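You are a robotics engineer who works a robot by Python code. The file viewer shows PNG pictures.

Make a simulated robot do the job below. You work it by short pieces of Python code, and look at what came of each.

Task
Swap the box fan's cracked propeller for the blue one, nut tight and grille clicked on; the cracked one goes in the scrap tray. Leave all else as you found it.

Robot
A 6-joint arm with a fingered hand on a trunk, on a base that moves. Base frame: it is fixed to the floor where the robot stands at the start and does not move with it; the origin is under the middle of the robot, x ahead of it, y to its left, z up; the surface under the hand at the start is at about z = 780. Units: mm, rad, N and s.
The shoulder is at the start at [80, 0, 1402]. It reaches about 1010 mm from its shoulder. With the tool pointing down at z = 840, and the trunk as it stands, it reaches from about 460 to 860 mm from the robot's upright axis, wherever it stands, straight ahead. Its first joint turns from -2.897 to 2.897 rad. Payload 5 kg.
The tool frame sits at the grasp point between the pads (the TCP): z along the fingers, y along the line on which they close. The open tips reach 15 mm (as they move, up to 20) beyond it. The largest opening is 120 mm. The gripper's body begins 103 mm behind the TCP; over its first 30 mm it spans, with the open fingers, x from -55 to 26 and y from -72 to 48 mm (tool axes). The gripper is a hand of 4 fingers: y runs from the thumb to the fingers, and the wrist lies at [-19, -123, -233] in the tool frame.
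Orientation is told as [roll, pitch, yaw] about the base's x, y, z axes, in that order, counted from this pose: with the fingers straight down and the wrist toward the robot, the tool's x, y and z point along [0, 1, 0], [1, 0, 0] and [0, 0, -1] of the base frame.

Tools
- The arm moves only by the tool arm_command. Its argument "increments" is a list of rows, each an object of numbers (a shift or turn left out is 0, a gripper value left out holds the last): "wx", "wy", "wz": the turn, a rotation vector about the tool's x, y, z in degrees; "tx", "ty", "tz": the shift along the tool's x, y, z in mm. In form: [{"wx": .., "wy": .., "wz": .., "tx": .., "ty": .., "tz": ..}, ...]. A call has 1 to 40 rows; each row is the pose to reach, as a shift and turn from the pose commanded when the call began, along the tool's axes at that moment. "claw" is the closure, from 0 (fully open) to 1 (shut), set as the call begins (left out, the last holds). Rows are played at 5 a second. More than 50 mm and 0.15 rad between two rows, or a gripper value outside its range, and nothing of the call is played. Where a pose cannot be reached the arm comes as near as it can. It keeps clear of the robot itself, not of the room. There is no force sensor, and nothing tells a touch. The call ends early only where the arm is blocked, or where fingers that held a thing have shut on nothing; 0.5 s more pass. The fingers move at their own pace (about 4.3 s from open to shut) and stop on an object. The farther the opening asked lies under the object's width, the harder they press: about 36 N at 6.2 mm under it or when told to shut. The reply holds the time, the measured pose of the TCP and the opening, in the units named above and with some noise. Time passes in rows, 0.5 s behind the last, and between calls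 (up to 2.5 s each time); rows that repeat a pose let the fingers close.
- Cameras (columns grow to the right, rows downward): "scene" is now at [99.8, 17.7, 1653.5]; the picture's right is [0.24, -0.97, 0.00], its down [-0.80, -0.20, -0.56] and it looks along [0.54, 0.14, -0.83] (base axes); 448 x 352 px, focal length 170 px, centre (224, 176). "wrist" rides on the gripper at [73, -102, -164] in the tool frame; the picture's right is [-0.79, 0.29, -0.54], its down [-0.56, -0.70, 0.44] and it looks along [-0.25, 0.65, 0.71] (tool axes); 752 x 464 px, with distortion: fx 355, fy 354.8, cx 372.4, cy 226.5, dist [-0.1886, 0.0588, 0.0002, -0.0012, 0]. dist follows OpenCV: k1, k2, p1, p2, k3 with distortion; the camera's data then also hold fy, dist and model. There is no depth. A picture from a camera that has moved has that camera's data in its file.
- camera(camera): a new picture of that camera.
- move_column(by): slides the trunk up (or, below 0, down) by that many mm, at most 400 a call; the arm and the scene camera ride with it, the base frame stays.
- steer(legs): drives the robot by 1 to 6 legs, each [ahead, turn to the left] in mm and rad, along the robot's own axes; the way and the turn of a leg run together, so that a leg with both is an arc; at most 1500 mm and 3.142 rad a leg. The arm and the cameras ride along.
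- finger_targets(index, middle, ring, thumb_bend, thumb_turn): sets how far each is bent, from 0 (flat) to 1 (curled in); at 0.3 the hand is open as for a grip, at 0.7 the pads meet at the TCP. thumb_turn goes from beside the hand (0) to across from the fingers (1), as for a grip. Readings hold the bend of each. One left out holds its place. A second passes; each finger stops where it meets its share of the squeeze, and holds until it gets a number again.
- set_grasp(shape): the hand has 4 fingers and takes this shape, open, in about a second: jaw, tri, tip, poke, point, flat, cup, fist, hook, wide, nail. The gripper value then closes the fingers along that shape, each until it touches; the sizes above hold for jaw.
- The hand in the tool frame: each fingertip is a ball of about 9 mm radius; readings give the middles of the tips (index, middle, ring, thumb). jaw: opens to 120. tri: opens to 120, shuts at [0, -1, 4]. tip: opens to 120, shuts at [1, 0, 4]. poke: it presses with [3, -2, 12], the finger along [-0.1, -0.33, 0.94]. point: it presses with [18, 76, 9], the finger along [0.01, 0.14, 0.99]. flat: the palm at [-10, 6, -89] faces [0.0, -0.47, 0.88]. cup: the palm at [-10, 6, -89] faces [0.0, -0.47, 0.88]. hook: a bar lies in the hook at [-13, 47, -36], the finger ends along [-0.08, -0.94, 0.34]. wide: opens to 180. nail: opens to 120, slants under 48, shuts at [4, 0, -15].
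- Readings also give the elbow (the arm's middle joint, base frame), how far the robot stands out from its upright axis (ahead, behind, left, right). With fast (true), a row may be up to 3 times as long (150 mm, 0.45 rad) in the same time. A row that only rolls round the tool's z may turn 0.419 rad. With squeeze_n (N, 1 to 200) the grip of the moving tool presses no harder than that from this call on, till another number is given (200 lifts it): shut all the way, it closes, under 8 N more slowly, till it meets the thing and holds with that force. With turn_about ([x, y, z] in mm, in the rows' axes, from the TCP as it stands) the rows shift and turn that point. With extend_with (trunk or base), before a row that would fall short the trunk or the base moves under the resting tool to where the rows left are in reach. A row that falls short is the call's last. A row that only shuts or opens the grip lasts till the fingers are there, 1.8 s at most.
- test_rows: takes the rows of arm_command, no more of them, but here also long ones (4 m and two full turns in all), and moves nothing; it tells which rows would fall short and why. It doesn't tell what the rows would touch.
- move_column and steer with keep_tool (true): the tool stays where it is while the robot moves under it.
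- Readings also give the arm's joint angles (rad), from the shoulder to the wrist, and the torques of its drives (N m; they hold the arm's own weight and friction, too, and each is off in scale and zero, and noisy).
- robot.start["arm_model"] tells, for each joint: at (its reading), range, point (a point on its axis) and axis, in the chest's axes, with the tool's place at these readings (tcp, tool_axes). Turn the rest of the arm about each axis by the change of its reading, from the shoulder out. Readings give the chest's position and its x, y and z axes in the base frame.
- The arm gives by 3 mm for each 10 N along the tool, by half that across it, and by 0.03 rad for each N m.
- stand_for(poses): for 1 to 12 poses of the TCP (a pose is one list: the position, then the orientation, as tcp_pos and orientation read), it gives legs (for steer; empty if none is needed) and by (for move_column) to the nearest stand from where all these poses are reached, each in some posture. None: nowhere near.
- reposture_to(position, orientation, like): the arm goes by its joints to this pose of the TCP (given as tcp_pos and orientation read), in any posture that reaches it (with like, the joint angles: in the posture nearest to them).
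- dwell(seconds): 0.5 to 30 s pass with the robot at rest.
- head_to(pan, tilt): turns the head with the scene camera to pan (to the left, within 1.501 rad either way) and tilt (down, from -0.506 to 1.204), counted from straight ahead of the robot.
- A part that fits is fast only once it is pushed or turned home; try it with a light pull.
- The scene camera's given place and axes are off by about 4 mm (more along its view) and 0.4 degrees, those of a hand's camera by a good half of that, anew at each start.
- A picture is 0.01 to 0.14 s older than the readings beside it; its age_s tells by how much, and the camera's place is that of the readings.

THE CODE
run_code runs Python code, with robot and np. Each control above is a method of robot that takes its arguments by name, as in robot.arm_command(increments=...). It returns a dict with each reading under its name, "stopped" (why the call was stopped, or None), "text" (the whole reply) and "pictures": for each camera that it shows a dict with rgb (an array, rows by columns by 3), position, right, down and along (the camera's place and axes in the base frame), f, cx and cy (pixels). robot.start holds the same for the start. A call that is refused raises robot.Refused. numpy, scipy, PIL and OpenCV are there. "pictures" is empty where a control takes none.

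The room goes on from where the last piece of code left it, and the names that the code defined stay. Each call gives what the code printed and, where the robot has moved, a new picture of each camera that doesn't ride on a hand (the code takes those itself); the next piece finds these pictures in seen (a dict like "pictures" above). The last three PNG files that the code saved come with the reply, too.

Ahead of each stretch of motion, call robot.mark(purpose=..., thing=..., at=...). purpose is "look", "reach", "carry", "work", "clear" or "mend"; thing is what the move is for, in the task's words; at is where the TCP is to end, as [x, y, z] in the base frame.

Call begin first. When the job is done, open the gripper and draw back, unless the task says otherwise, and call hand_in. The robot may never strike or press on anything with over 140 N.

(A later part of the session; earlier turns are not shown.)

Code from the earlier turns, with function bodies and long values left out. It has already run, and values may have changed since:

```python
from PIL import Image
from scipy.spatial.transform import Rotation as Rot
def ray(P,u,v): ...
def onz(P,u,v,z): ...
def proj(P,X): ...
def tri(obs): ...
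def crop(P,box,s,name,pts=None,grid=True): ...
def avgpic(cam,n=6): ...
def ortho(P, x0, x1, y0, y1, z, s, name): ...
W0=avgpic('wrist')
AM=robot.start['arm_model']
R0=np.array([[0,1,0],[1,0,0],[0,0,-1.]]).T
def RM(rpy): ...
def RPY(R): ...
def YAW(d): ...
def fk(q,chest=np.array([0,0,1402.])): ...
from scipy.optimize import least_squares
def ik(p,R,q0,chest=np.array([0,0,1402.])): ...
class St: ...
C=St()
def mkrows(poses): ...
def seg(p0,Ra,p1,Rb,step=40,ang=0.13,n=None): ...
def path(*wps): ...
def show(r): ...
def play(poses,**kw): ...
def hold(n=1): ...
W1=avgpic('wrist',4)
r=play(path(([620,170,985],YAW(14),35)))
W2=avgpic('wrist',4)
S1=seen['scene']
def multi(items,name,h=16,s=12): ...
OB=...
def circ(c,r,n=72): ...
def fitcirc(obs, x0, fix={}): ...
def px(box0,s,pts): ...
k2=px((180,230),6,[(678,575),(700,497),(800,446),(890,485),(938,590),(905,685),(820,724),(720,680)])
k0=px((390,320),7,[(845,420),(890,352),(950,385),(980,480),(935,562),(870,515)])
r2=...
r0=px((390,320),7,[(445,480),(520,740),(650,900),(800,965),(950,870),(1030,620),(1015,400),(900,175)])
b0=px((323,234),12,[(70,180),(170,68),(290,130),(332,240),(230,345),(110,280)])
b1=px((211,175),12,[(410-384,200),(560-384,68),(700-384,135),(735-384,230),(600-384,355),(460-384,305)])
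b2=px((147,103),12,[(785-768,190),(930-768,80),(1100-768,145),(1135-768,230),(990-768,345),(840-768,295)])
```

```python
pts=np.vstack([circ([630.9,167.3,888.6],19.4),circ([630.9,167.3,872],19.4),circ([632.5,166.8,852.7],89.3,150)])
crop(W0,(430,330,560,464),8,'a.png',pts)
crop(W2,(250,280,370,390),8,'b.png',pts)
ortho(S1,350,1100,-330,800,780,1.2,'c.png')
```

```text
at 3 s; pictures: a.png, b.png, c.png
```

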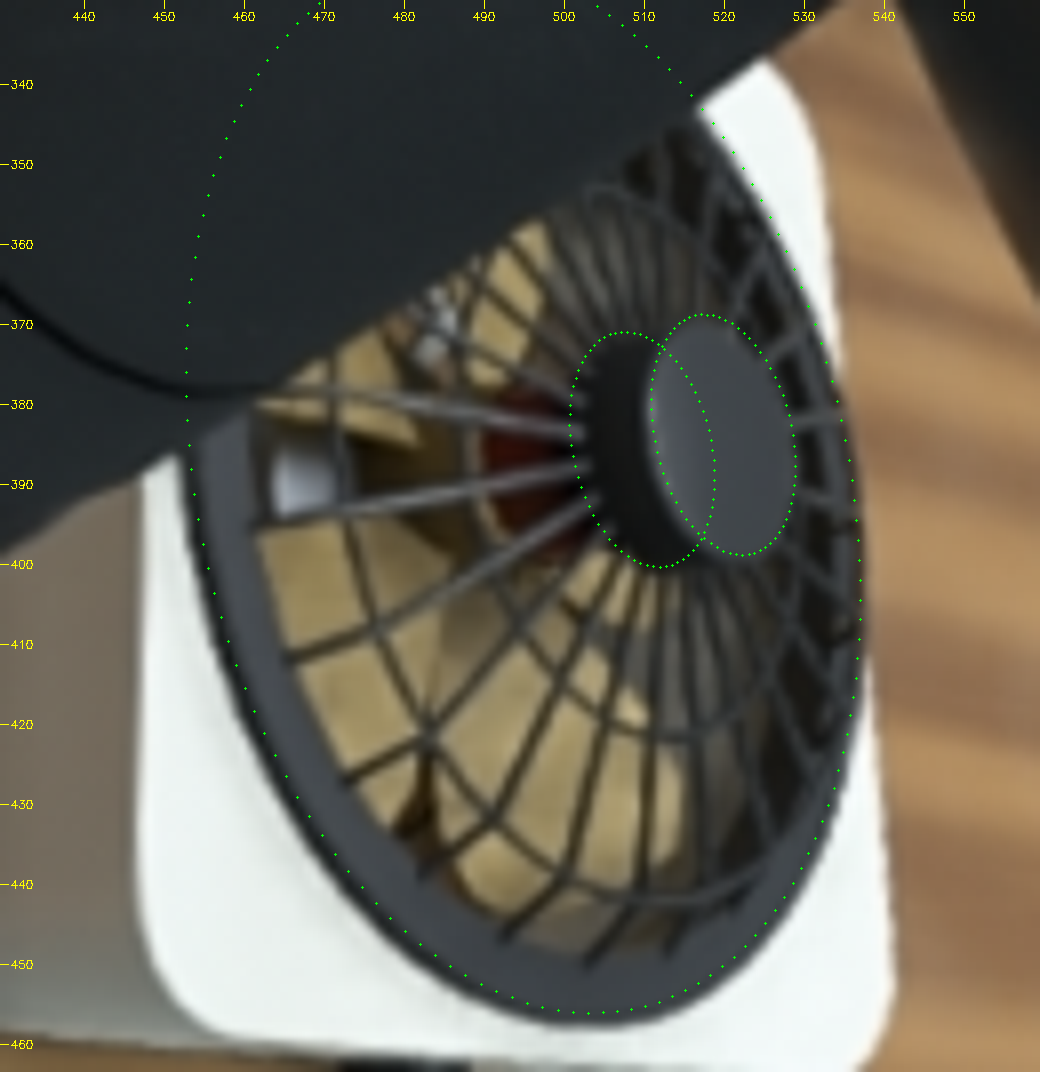

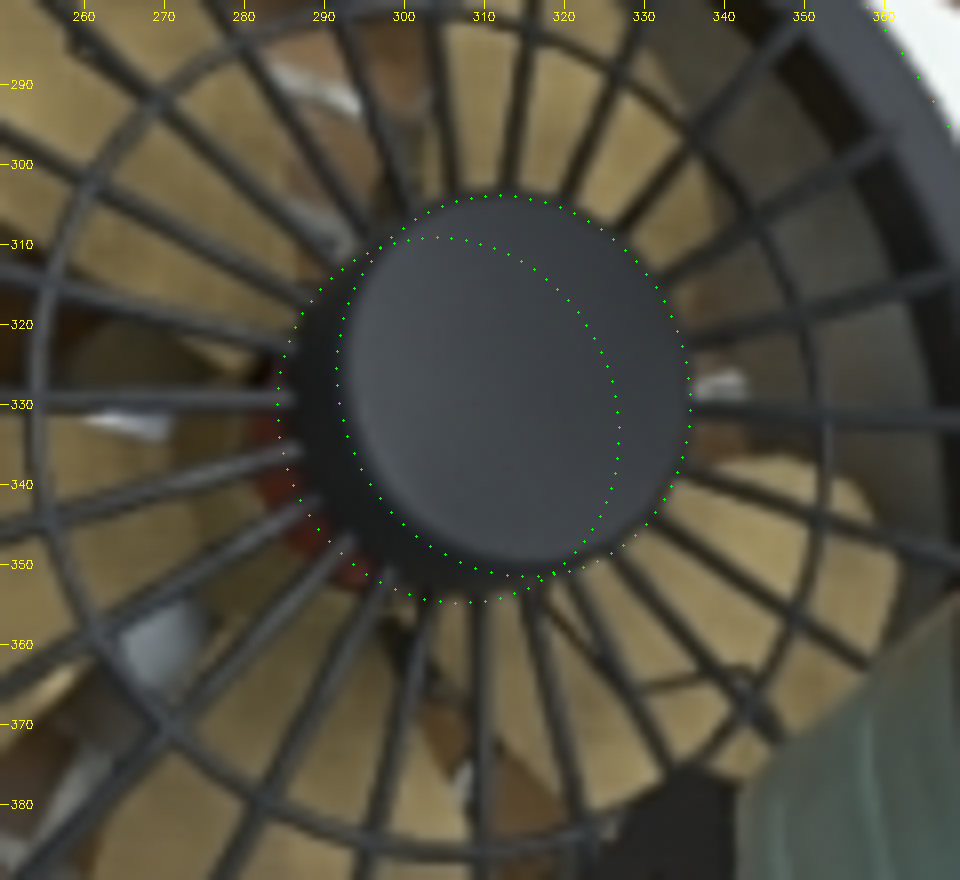

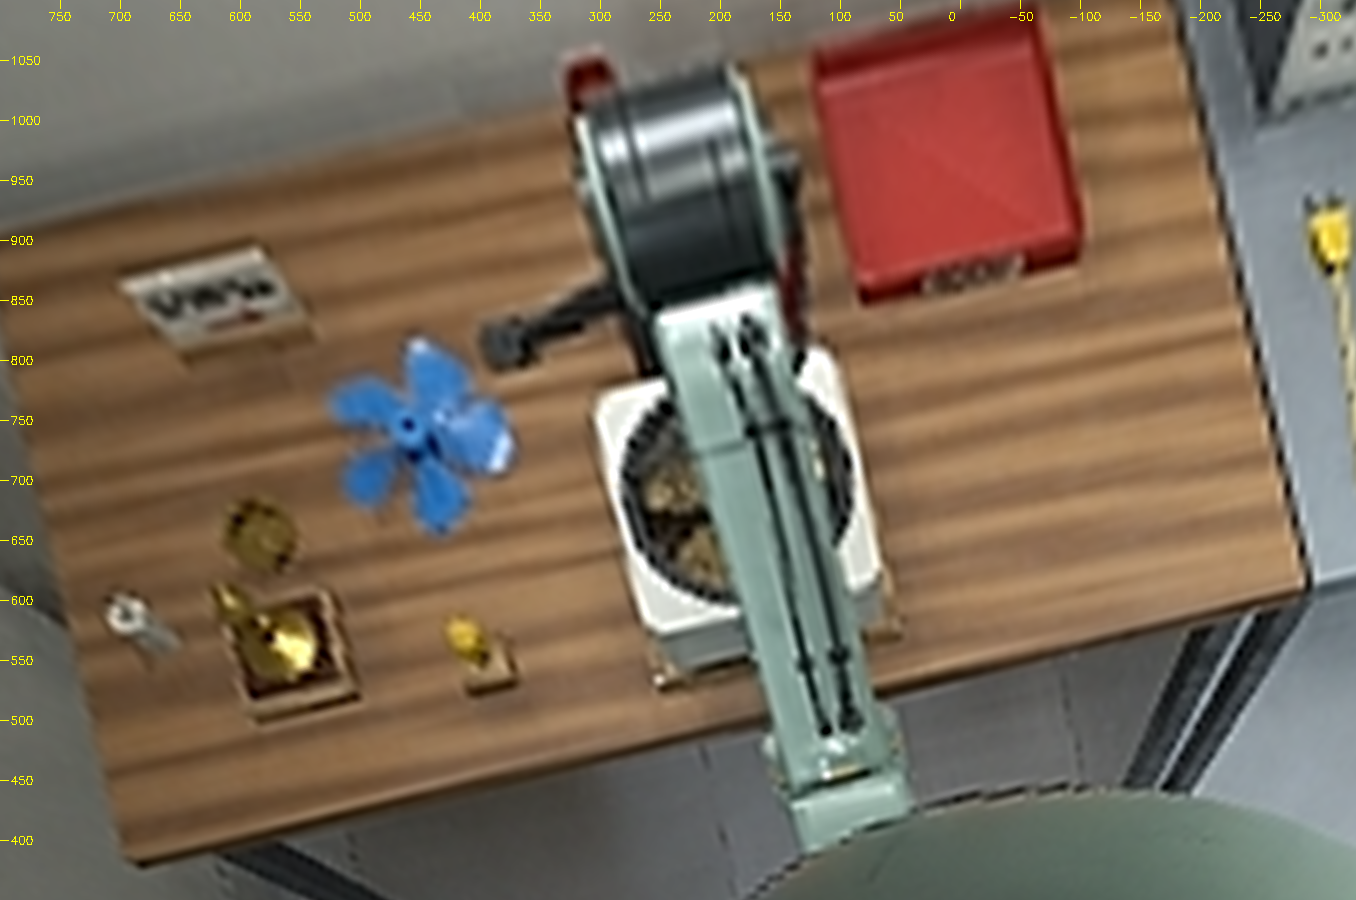

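```python
R14=YAW(14)
FAN=np.array([631.3,167.2])
def over(xy,z,R,off=(-3,0)):
    return np.array([xy[0],xy[1],z])-R@np.array([off[0],off[1],0])
robot.mark(purpose='reach',thing='grille',at=over(FAN,893,R14).tolist())
r=robot.set_grasp(shape='tri');show(r)
r=play(path((over(FAN,915,R14),R14,12)),claw=0.5)
W3=avgpic('wrist',4)
r=robot.camera(camera='wrist');print(r.keys())
crop(W3,(150,130,520,464),4,'a.png',pts)
```

```text
t 3.9 stopped None | tcp [619.1, 169.5, 984.5] rpy [-0.23  0.23 14.27] | cmd [620. 170. 985.] [ 0.  0. 14.] | gap 118.4
   tips [[10.9, 67.8, 3.2], [-10.9, 68.4, 5.0], [-32.7, -8.2, -62.8], [0.4, -70.0, 2.6]] bend [0.31, 0.3, 0.94, 0.3, 0.97] 
   q [-0.279, 0.307, 0.0, 1.976, -0.023, -1.639, 0.021] tau [1.33, 15.94, -0.21, 11.02, -0.2, 1.32, -0.08] chest [0.1, -0.3, 1402.1]
t 5.6 stopped None | tcp [628.3, 170.9, 913.7] rpy [-0.23  0.23 14.27] | cmd [630.57 170.11 915.  ] [ 0.  0. 14.] | gap 56.6
   tips [[10.7, 36.6, 4.7], [-12.3, 37.7, 3.0], [-33.1, -7.9, -65.6], [0.2, -38.2, 2.7]] bend [0.51, 0.51, 0.95, 0.51, 1.0] 
   q [-0.274, 0.246, 0.0, 1.831, -0.019, -1.435, 0.021] tau [1.24, 15.38, 0.01, 11.8, -0.27, 1.47, -0.08] chest [0.1, -0.1, 1402.1]
dict_keys(['stopped', 'text', 'taken', 'pictures'])
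at 6 s; pictures: scene, a.png
```

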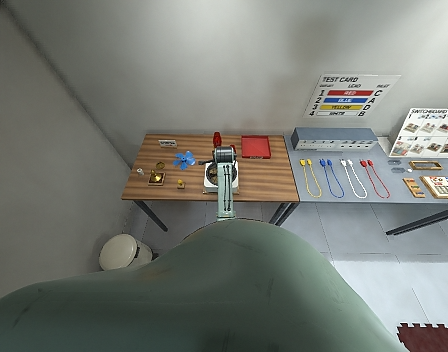

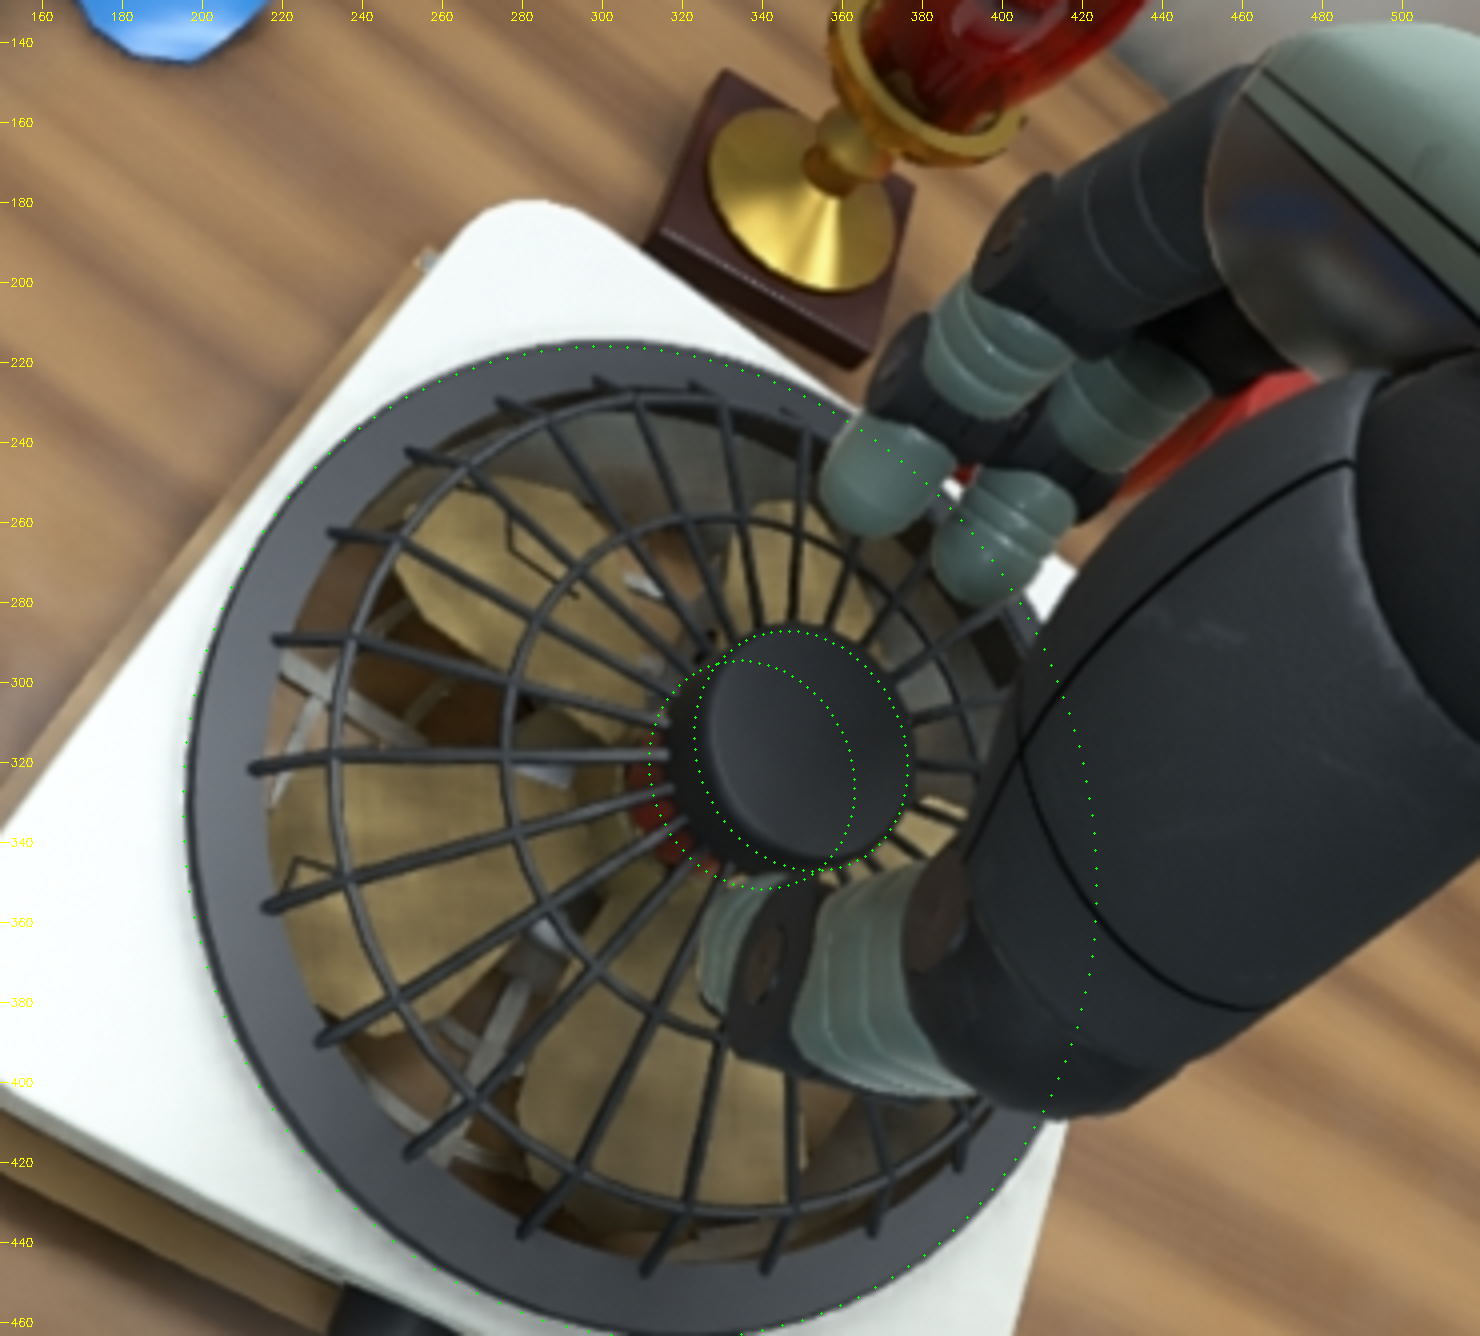

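```python
k3=px((150,130),4,[(706,720),(735,645),(790,622),(870,655),(916,755),(890,830),(825,860),(745,820)])
r3=px((150,130),4,[(192,800),(250,560),(420,390),(620,340),(800,385),(1030,600),(700,1332),(430,1255),(250,1050)])
CI=dict(knob=([(W2,k2),(W0,k0),(W3,k3)],[631,167,889,19]),ring=([(W2,r2),(W0,r0),(W3,r3)],[631,167,853,89]),hub=([(W0,b0),(W1,b1),(W2,b2)],[715,440,803,17]))
def corr(P,h):
    Q=dict(P);M=np.stack([P['right'],P['down'],P['along']],1)
    Q['position']=P['position']+M@h[:3];M=M@Rot.from_rotvec(np.radians(h[3:6])).as_matrix()
    Q['right'],Q['down'],Q['along']=M.T;return Q
def BA():
    x0=[np.zeros(6)]+[tri(o)[0] for o in OB.values()]+[np.array(c[1],float) for c in CI.values()]
    sp=np.cumsum([len(a) for a in x0])[:-1]
    def f(x):
        parts=np.split(x,sp);h=parts[0];out=list(h[:3]/2.3)+list(h[3:]/.23)
        for X,o in zip(parts[1:],OB.values()):
            for P,u,v in o: out+=list((proj(corr(P,h),X)[0]-[u,v])/.3)
        for X,c in zip(parts[1+len(OB):],CI.values()):
            for P,pp in c[0]:
                Q=corr(P,h)
                for u,v in pp:
                    q=onz(Q,u,v,X[2]);out.append((np.hypot(q[0]-X[0],q[1]-X[1])-X[3])/.7)
        return np.array(out)
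    s=least_squares(f,np.concatenate(x0));parts=np.split(s.x,sp)
    sd=np.split(np.sqrt(np.diag(np.linalg.inv(s.jac.T@s.jac))),sp)
    print('h',parts[0],sd[0],'rms',np.sqrt(np.mean(s.fun**2)))
    for k,a,b in zip(list(OB)+list(CI),parts[1:],sd[1:]):print(k,a,b)
    return parts[0]
print(proj(W3,[[715.1,440.1,804],[512.6,241.6,797],[705.3,285.8,798]]))
def blob(P,u,v,h=7,dark=True):
    u=int(round(u));v=int(round(v));g=P['rgb'][v-h:v+h+1,u-h:u+h+1,2].astype(float)
    if dark:g=-g
    w=np.clip(g-(g.max()+np.median(g))/2,0,None);yy,xx=np.mgrid[-h:h+1,-h:h+1]
    return u+(w*xx).sum()/w.sum(),v+(w*yy).sum()/w.sum()
a=blob(W3,*proj(W3,[715.1,440.1,804])[0]);b=blob(W3,*proj(W3,[512.6,241.6,797])[0],dark=False);print(a,b)
OB['blue'].append((W3,*a));OB['nFL'].append((W3,*b))
H=BA()
r=C.last;Rm=RM(r['orientation']);tp=np.array(r['tcp_pos'])
def balls(Q,r):
    Rm=RM(r['orientation']);tp=np.array(r['tcp_pos']);out=[]
    for t in r['fingertips']:
        c=tp+Rm@t;d=c-Q['position'];d/=np.linalg.norm(d);e1=np.cross(d,[0,0,1]);e1/=np.linalg.norm(e1);e2=np.cross(d,e1)
        out+=[c+9*(np.cos(a)*e1+np.sin(a)*e2) for a in np.linspace(0,6.28,40)]
    return np.array(out)
Q=corr(W3,H)
crop(Q,(300,210,440,400),7,'a.png',balls(Q,r))
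```

```text
[[160.43  77.16]
 [105.86 394.47]
 [255.77 195.89]]
(np.float64(162.39016393442623), np.float64(75.74678436317781)) (np.float64(107.78023697742007), np.float64(392.1281019450034))
h [-0.43 -1.88  0.73  0.47  0.18 -0.02] [2.17 2.17 2.23 0.1  0.08 0.1 ] rms 1.0837159121584359
blue [718.89 442.5  807.53] [1.83 1.83 2.49]
nFL [517.53 243.95 798.74] [2.15 2.16 2.46]
nBL [708.86 288.55 801.75] [1.99 1.9  2.83]
l1 [592.64 517.83 796.7 ] [2.01 1.99 2.56]
l2 [513.14 499.79 795.61] [2.12 2.11 2.5 ]
knob [634.81 170.04 891.18  19.33] [2.   2.01 2.47 0.16]
ring [636.63 169.56 855.55  89.06] [2.01 2.03 2.47 0.31]
hub [718.56 442.39 806.31  16.63] [1.85 1.84 2.55 0.17]
at 6 s; pictures: a.png
```

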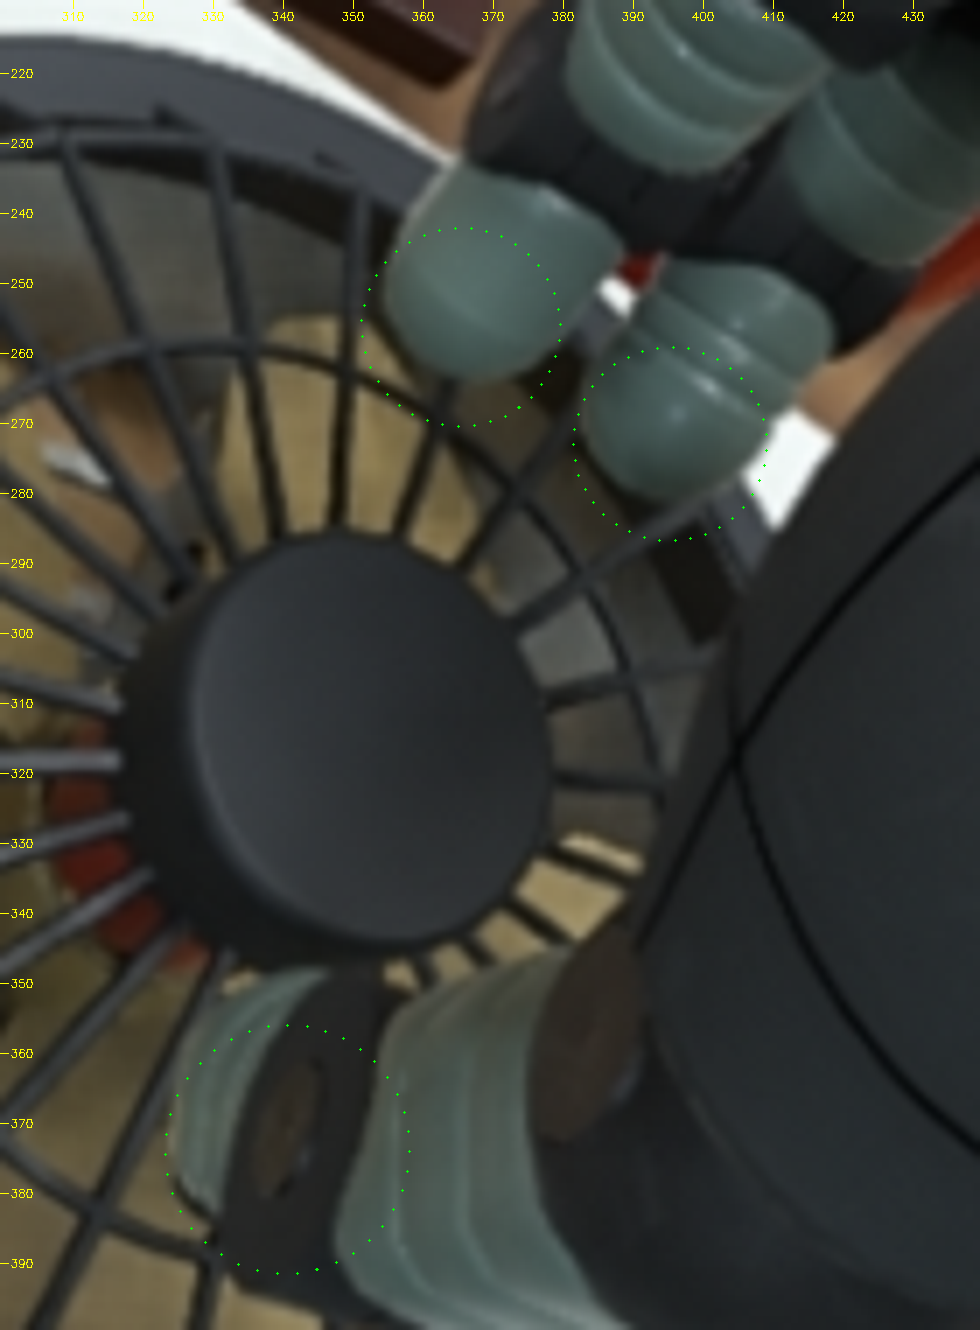

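```python
def tipw(r,i): return np.array(r['tcp_pos'])+RM(r['orientation'])@np.array(r['fingertips'][i])
KN=[(W3,tipw(C.last,0),367.3,250.7,1.5),(W3,tipw(C.last,1),395.7,268.3,1.5),(W3,tipw(C.last,3),341,366,3)]
for P,X,u,v,s in KN: print(proj(P,X),u,v)
def BA(sig=.3):
    x0=[np.zeros(6)]+[tri(o)[0] for o in OB.values()]+[np.array(c[1],float) for c in CI.values()]
    sp=np.cumsum([len(a) for a in x0])[:-1]
    def f(x):
        parts=np.split(x,sp);h=parts[0];out=list(h[:3]/2.3)+list(h[3:]/.25)
        for P,X,u,v,s in KN: out+=list((proj(corr(P,h),X)[0]-[u,v])/s)
        for X,o in zip(parts[1:],OB.values()):
            for P,u,v in o: out+=list((proj(corr(P,h),X)[0]-[u,v])/sig)
        for X,c in zip(parts[1+len(OB):],CI.values()):
            for P,pp in c[0]:
                Q=corr(P,h)
                for u,v in pp:
                    q=onz(Q,u,v,X[2]);out.append((np.hypot(q[0]-X[0],q[1]-X[1])-X[3])/.7)
        return np.array(out)
    s=least_squares(f,np.concatenate(x0));parts=np.split(s.x,sp)
    sd=np.split(np.sqrt(np.diag(np.linalg.inv(s.jac.T@s.jac))),sp)
    print('h',parts[0],sd[0],'rms',np.sqrt(np.mean(s.fun**2)))
    for k,a,b in zip(list(OB)+list(CI),parts[1:],sd[1:]):print(k,a,b)
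    return parts[0]
H=BA(.4)
# camera in tool frame by readings
r=C.last;Rm=RM(r['orientation']);print(Rm.T@(W3['position']-np.array(r['tcp_pos'])),Rm.T@W3['along'])
```

```text
[[365.74 250.22]] 367.3 250.7
[[395.57 266.92]] 395.7 268.3
[[340.94 366.4 ]] 341 366
h [-0.96  1.04  0.18  0.44  0.13 -0.07] [0.69 0.79 2.02 0.1  0.09 0.09] rms 1.0281535616589055
blue [716.6  441.37 805.34] [1.19 0.88 1.62]
nFL [514.96 242.21 796.67] [1.34 0.87 1.59]
nBL [706.69 287.06 799.47] [1.61 0.82 2.32]
l1 [589.97 516.76 794.53] [1.28 0.98 1.82]
l2 [510.3  498.62 793.53] [1.29 1.   1.71]
knob [632.76 168.21 889.17  19.38] [1.31 0.76 1.61 0.16]
ring [634.5  167.77 853.48  89.28] [1.31 0.78 1.6  0.29]
hub [716.27 441.26 804.02  16.66] [1.2  0.86 1.62 0.17]
[  73.27  -99.08 -165.6 ] [-0.25  0.65  0.71]
at 6 s; pictures: none, as the robot has not moved
```

```python
for i in range(6):
    rr=robot.camera(camera='wrist');p=rr['pictures']['wrist'];print(p['position'],np.round(p['along'],4).tolist(),rr['taken'])
print(W3['position'],C.R.T@(W3['position']-C.p))
print(W0['position'],R0.T@(W0['position']-robot.start['tcp_pos']))
print(YAW(14).T@(W2['position']-[620,170,985]),YAW(8).T@(W1['position']-[590,290,1010]))
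print(robot.test_rows(increments=[dict(tz=1)]))
```

```text
[ 514.7  218.3 1079.4] [0.6931, -0.0891, -0.7153] 
[ 514.7  218.3 1079.4] [0.6931, -0.0891, -0.7153] 
[ 514.7  218.3 1079.4] [0.6931, -0.0891, -0.7153] 
[ 514.7  218.3 1079.4] [0.6931, -0.0891, -0.7153] 
[ 514.7  218.3 1079.4] [0.6931, -0.0891, -0.7153] 
[ 514.7  218.3 1079.4] [0.6931, -0.0891, -0.7153] 
[ 514.7  218.3 1079.4] [  74.79 -100.77 -164.4 ]
[ 438.7  544.  1182.7] [  75.1 -101.2 -163.1]
[  73.69 -102.11 -164.2 ] [  72.7  -102.68 -164.6 ]
{'stopped': None, 'text': 'every row is in reach\nfingertips at the last pose, as now bent (base frame): [[663.0, 190.0, 909.0], [670.0, 168.0, 910.0], [630.0, 136.0, 980.0], [593.0, 161.0, 911.0]]', 'every row is in reach': '', 'fingertips at the last pose, as now bent (base frame)': [[663.0, 190.0, 909.0], [670.0, 168.0, 910.0], [630.0, 136.0, 980.0], [593.0, 161.0, 911.0]], 'pictures': {}}
at 6 s; pictures: scene
```

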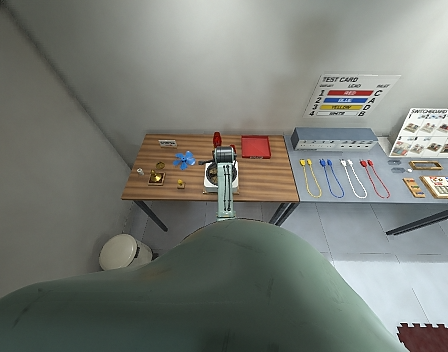

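```python
def CM(P): return np.stack([P['right'],P['down'],P['along']],1)
Rs=np.array(AM['tool_axes']).T; ps=np.array(AM['tcp'])+robot.start['chest position']
MR=Rs.T@CM(W0); MP=Rs.T@(W0['position']-ps); print(MP)
def toolof(P):
    R=Rot.from_matrix(CM(P)@MR.T).as_matrix(); return P['position']-R@MP,R
for P in (W1,W2,W3):
    p,R=toolof(P);print(p,np.degrees(RPY(R)))
p,R,_=fk(C.last['joint angles'],np.array(C.last['chest position']));print(p,np.degrees(RPY(R)))
```

```text
[  75.4  -100.72 -163.24]
[ 588.51  287.93 1011.09] [ 0.22 -0.01  8.13]
[619.28 168.59 985.94] [-0.06  0.06 14.4 ]
[630.66 169.3  916.21] [-0.22  0.13 14.24]
[629.54 170.18 914.17] [-0.22  0.2  14.2 ]
at 6 s; pictures: none, as the robot has not moved
```

```python
FAN=np.array([633.5,168.0])
r=play(path((over(FAN,890,R14,(-.5,0)),R14,9)))
W4=avgpic('wrist',4);r4=r
p,R=toolof(W4);print(p,np.degrees(RPY(R)))
Q=corr(W4,H)
crop(Q,(300,210,440,400),7,'a.png',np.vstack([balls(Q,r),circ([632.76,168.21,889.17],19.4)]))
```

```text
t 6.7 stopped None | tcp [632.1, 167.7, 890.0] rpy [-0.23  0.23 14.27] | cmd [633.38 168.49 890.  ] [ 0.  0. 14.] | gap 59.5
   tips [[10.8, 38.5, 4.4], [-12.1, 39.2, 4.3], [-32.5, -8.2, -65.3], [0.0, -39.9, 3.0]] bend [0.5, 0.5, 0.95, 0.5, 1.0] 
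   q [-0.269, 0.23, 0.0, 1.778, -0.016, -1.367, 0.017] tau [0.52, 14.91, -0.65, 11.32, -0.13, 1.51, -0.12] chest [-0.0, -0.1, 1402.1]
[631.49 167.06 891.14] [-0.2   0.05 14.36]
at 7 s; pictures: scene, a.png
```

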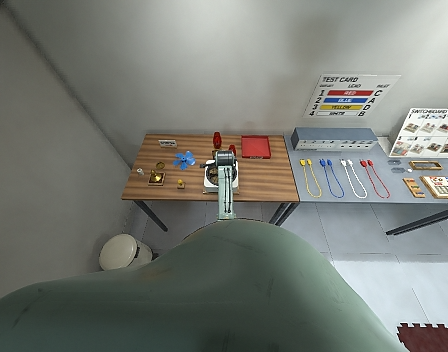

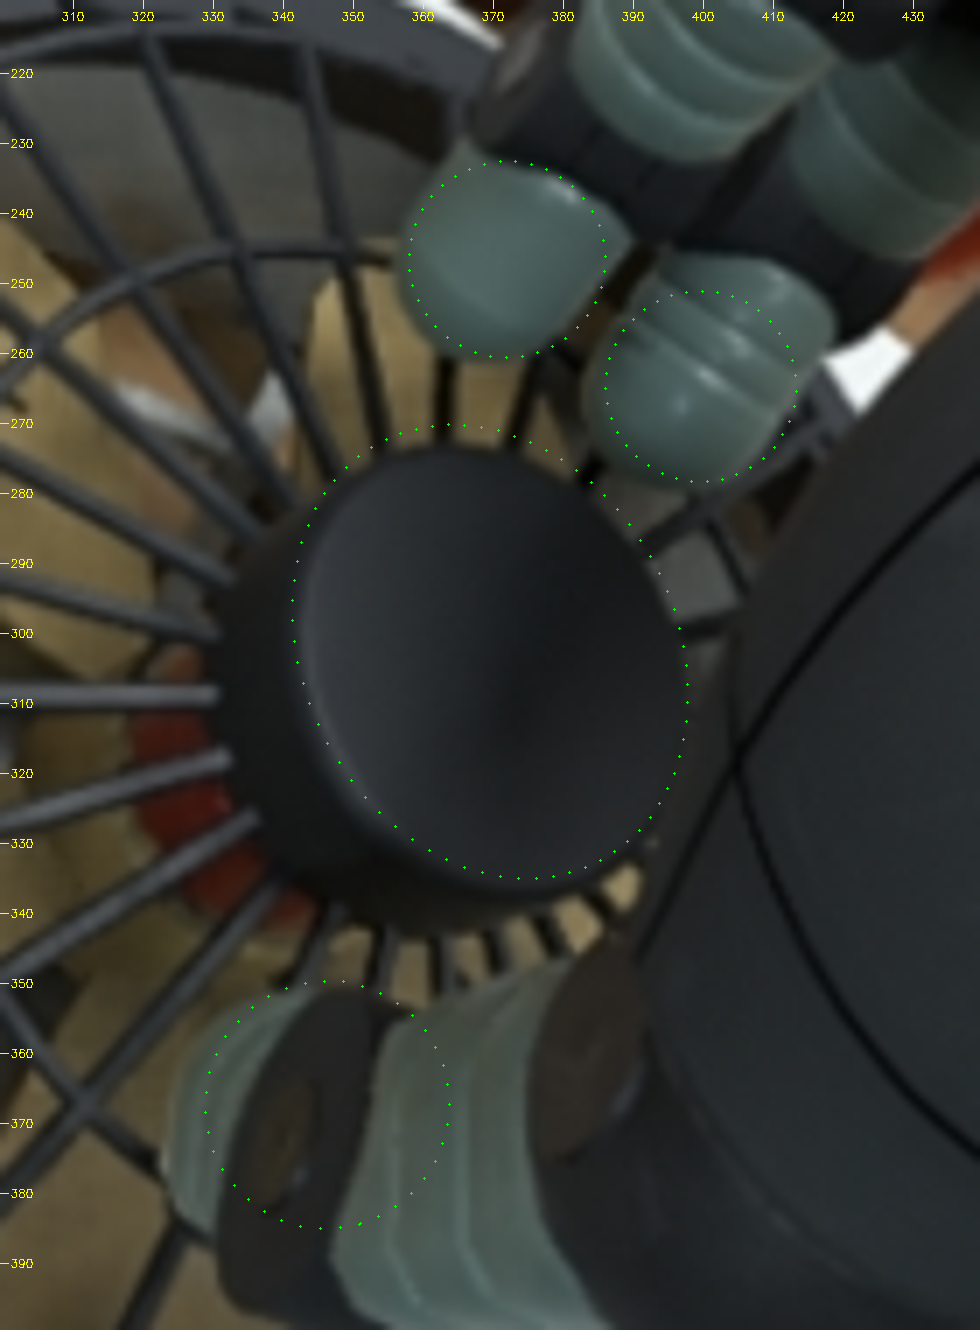

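```python
i3=px((150,130),4,[(507,750),(540,610),(640,530),(750,518),(860,565),(945,665),(975,770),(530,870),(600,970),(715,1033)])
i2=px((180,230),6,[(447,600),(490,435),(600,330),(720,302),(880,355),(1000,510),(1040,680),(750,940),(615,905),(495,775)])
i0=px((390,320),7,[(865,715),(800,695),(740,625),(920,700),(800,235),(860,255)])
o3=px((150,130),4,[(333,760),(400,545),(550,420),(680,398),(810,430),(375,945),(530,1150),(720,1215),(880,1170)])
o2=px((180,230),6,[(243,600),(320,355),(510,197),(670,160),(830,190),(315,885),(520,1095),(700,1135)])
o0=px((390,320),7,[(575,470),(605,630),(710,790),(850,860),(930,835),(1000,720)])
for a,b,c in ((i3,i2,i0),(o3,o2,o0)):
    print(fitcirc([(corr(W3,H),a),(corr(W2,H),b),(corr(W0,H),c)],[633,168,870,50]))
```

```text
(array([632.82, 168.17, 871.93,  45.16]), np.float64(0.8))
(array([634.  , 167.64, 865.16,  70.68]), np.float64(0.9))
at 7 s; pictures: none, as the robot has not moved
```

```python
r=play(path((over(FAN,888.3,R14,(-.5,0)),R14,9))*6,claw=1,squeeze_n=40)
W5=avgpic('wrist',4);r5=r
p,R=toolof(W5);print(p,np.degrees(RPY(R)))
crop(W5,(180,180,480,464),5,'a.png')
```

```text
t 8.4 stopped None | tcp [634.5, 169.6, 892.7] rpy [-0.17 -0.57 13.98] | cmd [633.38 168.49 888.3 ] [ 0.  0. 14.] | gap 30.8
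   tips [[12.5, 22.6, 5.9], [-11.0, 24.4, 5.1], [-32.5, -8.2, -65.3], [-0.8, -30.3, 3.3]] bend [0.6, 0.6, 0.95, 0.57, 1.0] 
   q [-0.269, 0.229, 0.0, 1.78, -0.016, -1.353, 0.021] tau [1.55, 8.82, -0.67, 8.16, -0.14, -0.1, -0.28] chest [-0.2, -0.1, 1402.1]
[634.18 168.96 892.62] [ 0.03 -0.56 14.09]
at 8 s; pictures: scene, a.png
```

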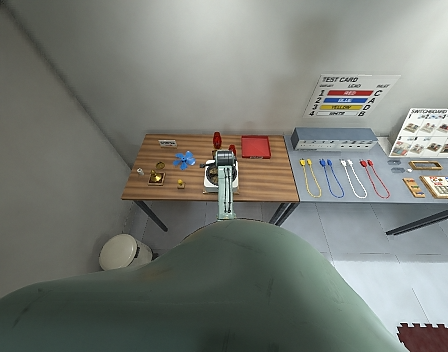

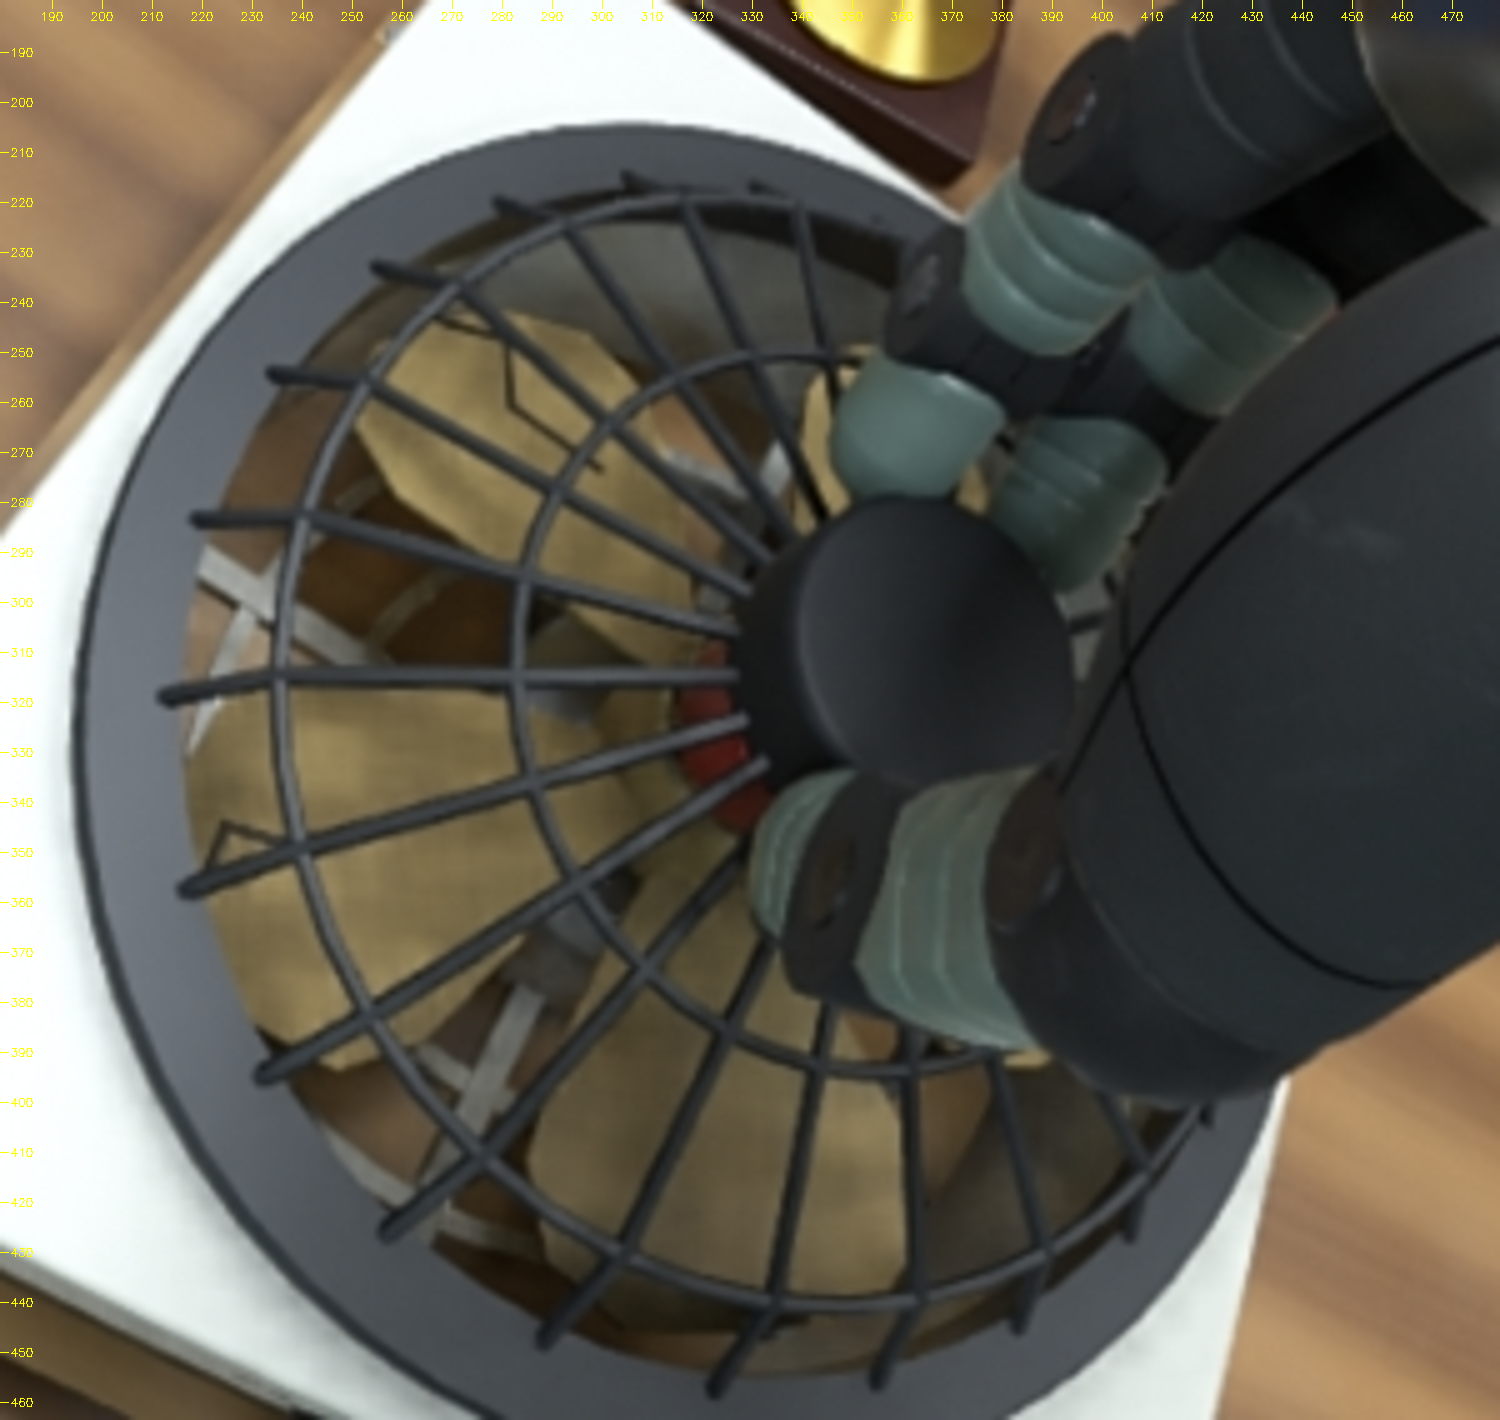

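```python
PG=C.p.copy()
robot.mark(purpose='work',thing='grille',at=(PG+[0,0,24]).tolist())
r=play(path((PG+[0,0,24],R14,4)))
W6=avgpic('wrist',4);r6=r
crop(W6,(180,180,480,464),5,'a.png');crop(W6,(0,0,752,464),2,'b.png')
```

```text
t 10.0 stopped None | tcp [631.8, 168.9, 912.2] rpy [ 0.06  0.06 14.04] | cmd [633.38 168.49 912.3 ] [ 0.  0. 14.] | gap 24.3
   tips [[12.0, 20.8, 5.5], [-12.1, 24.0, 5.2], [-32.6, -5.8, -76.8], [0.1, -24.7, 3.4]] bend [0.62, 0.6, 1.0, 0.6, 1.0] 
   q [-0.267, 0.246, 0.0, 1.822, -0.014, -1.421, 0.019] tau [1.01, 14.78, 0.54, 11.07, -0.01, 1.45, -0.02] chest [0.1, -0.1, 1402.1]
at 10 s; pictures: scene, a.png, b.png
```

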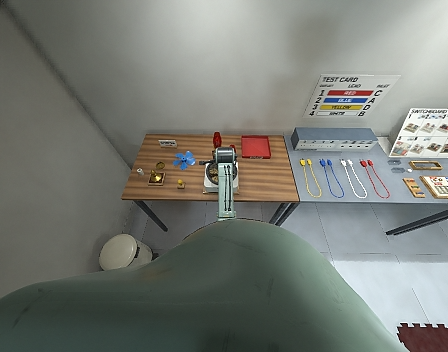

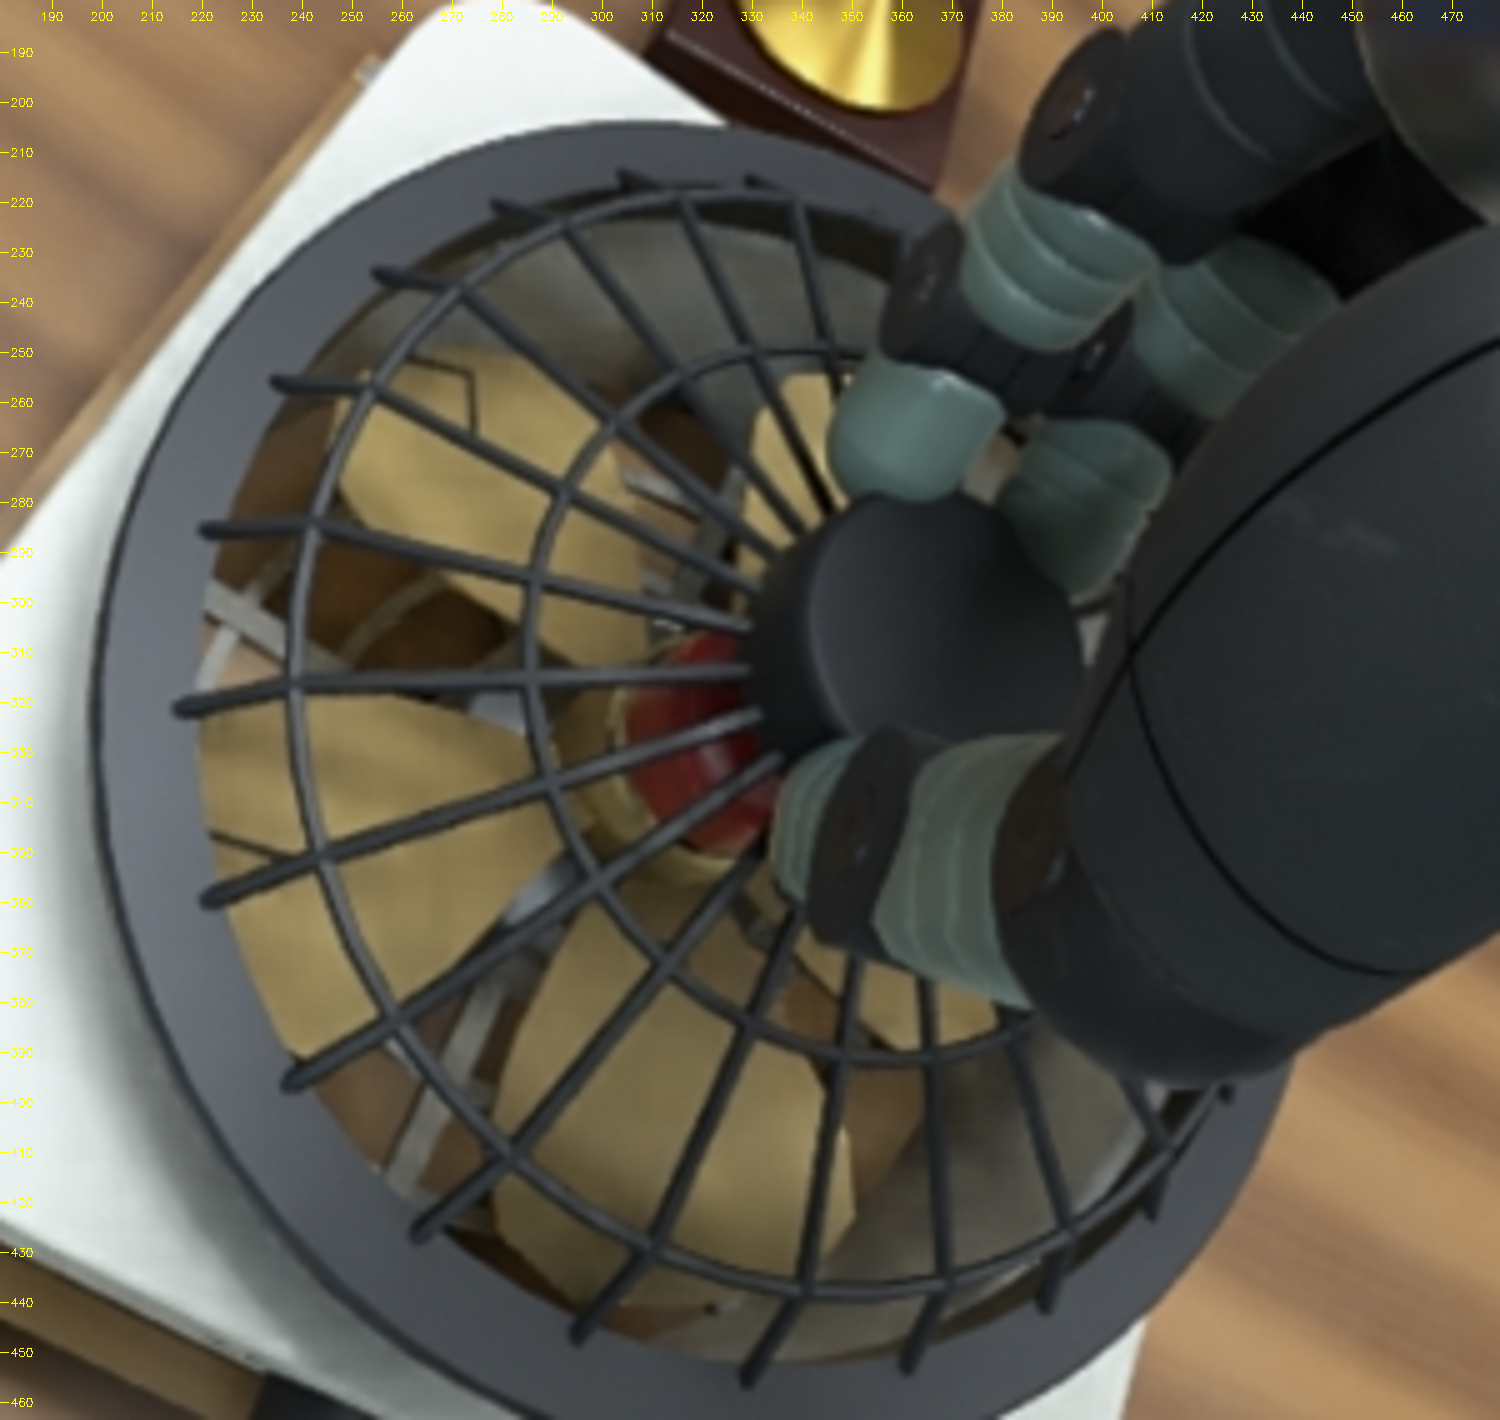

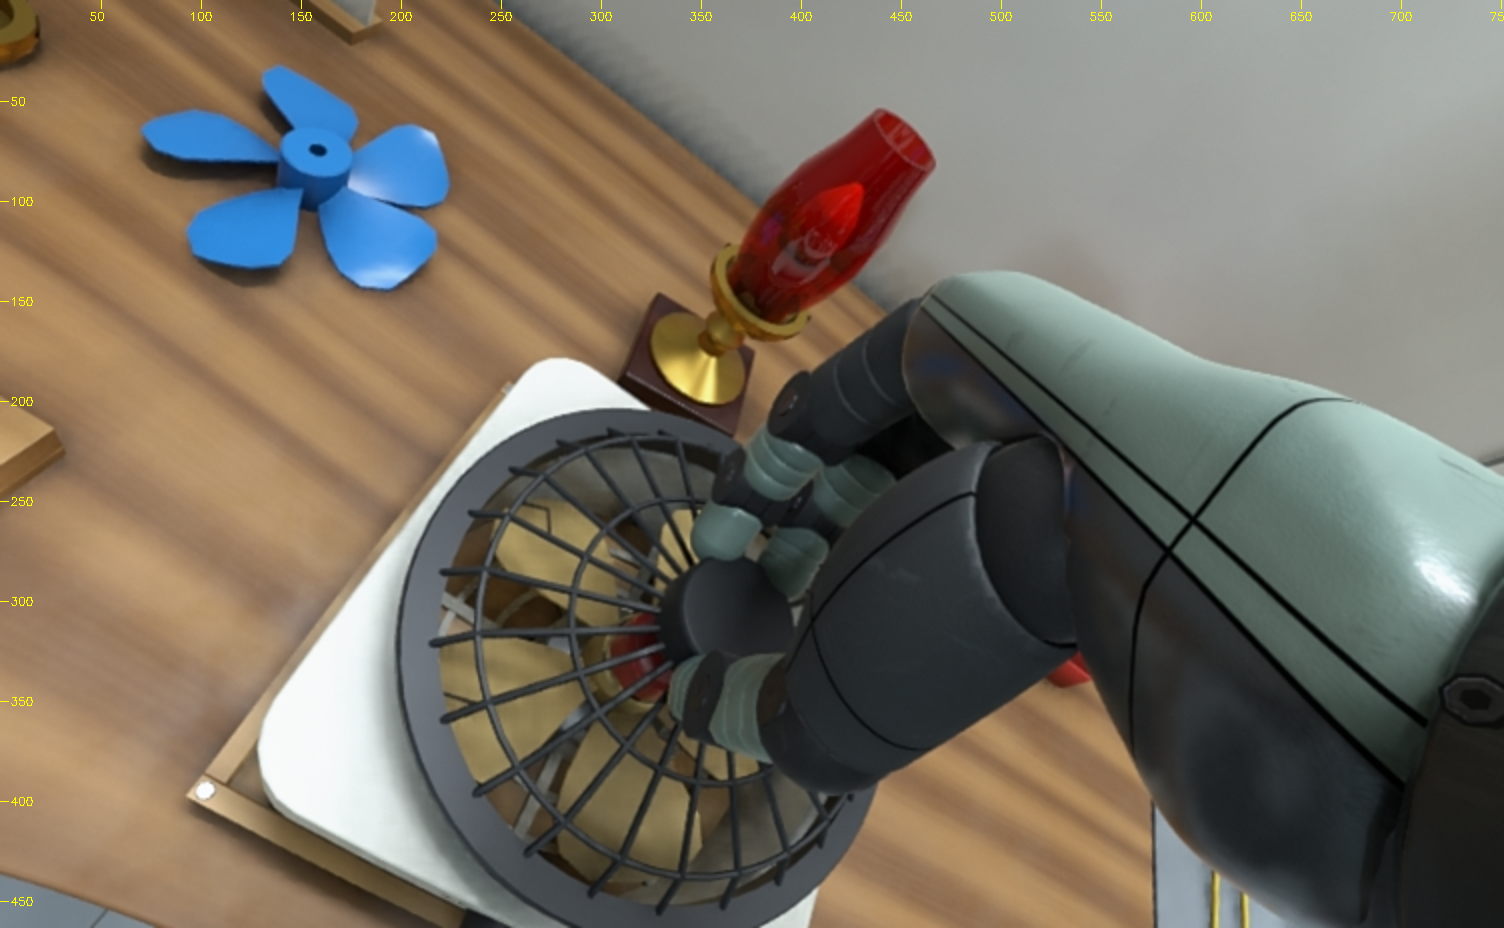

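```python
W6b=avgpic('wrist',4)
d=np.abs(W6b['rgb'].astype(int)-W6['rgb']).sum(2)
print(d[200:450,190:440].mean())
ims=[]
for P in (W5,W6,W6b):
    crop(P,(310,240,420,380),5,'/tmp/t.jpg');ims.append(np.array(Image.open('/tmp/t.jpg')))
Image.fromarray(np.hstack(ims)).save('a.png')
Image.fromarray(np.clip(d*3,0,255).astype(np.uint8)).save('b.png')
```

```text
1.303712
at 10 s; pictures: a.png, b.png
```

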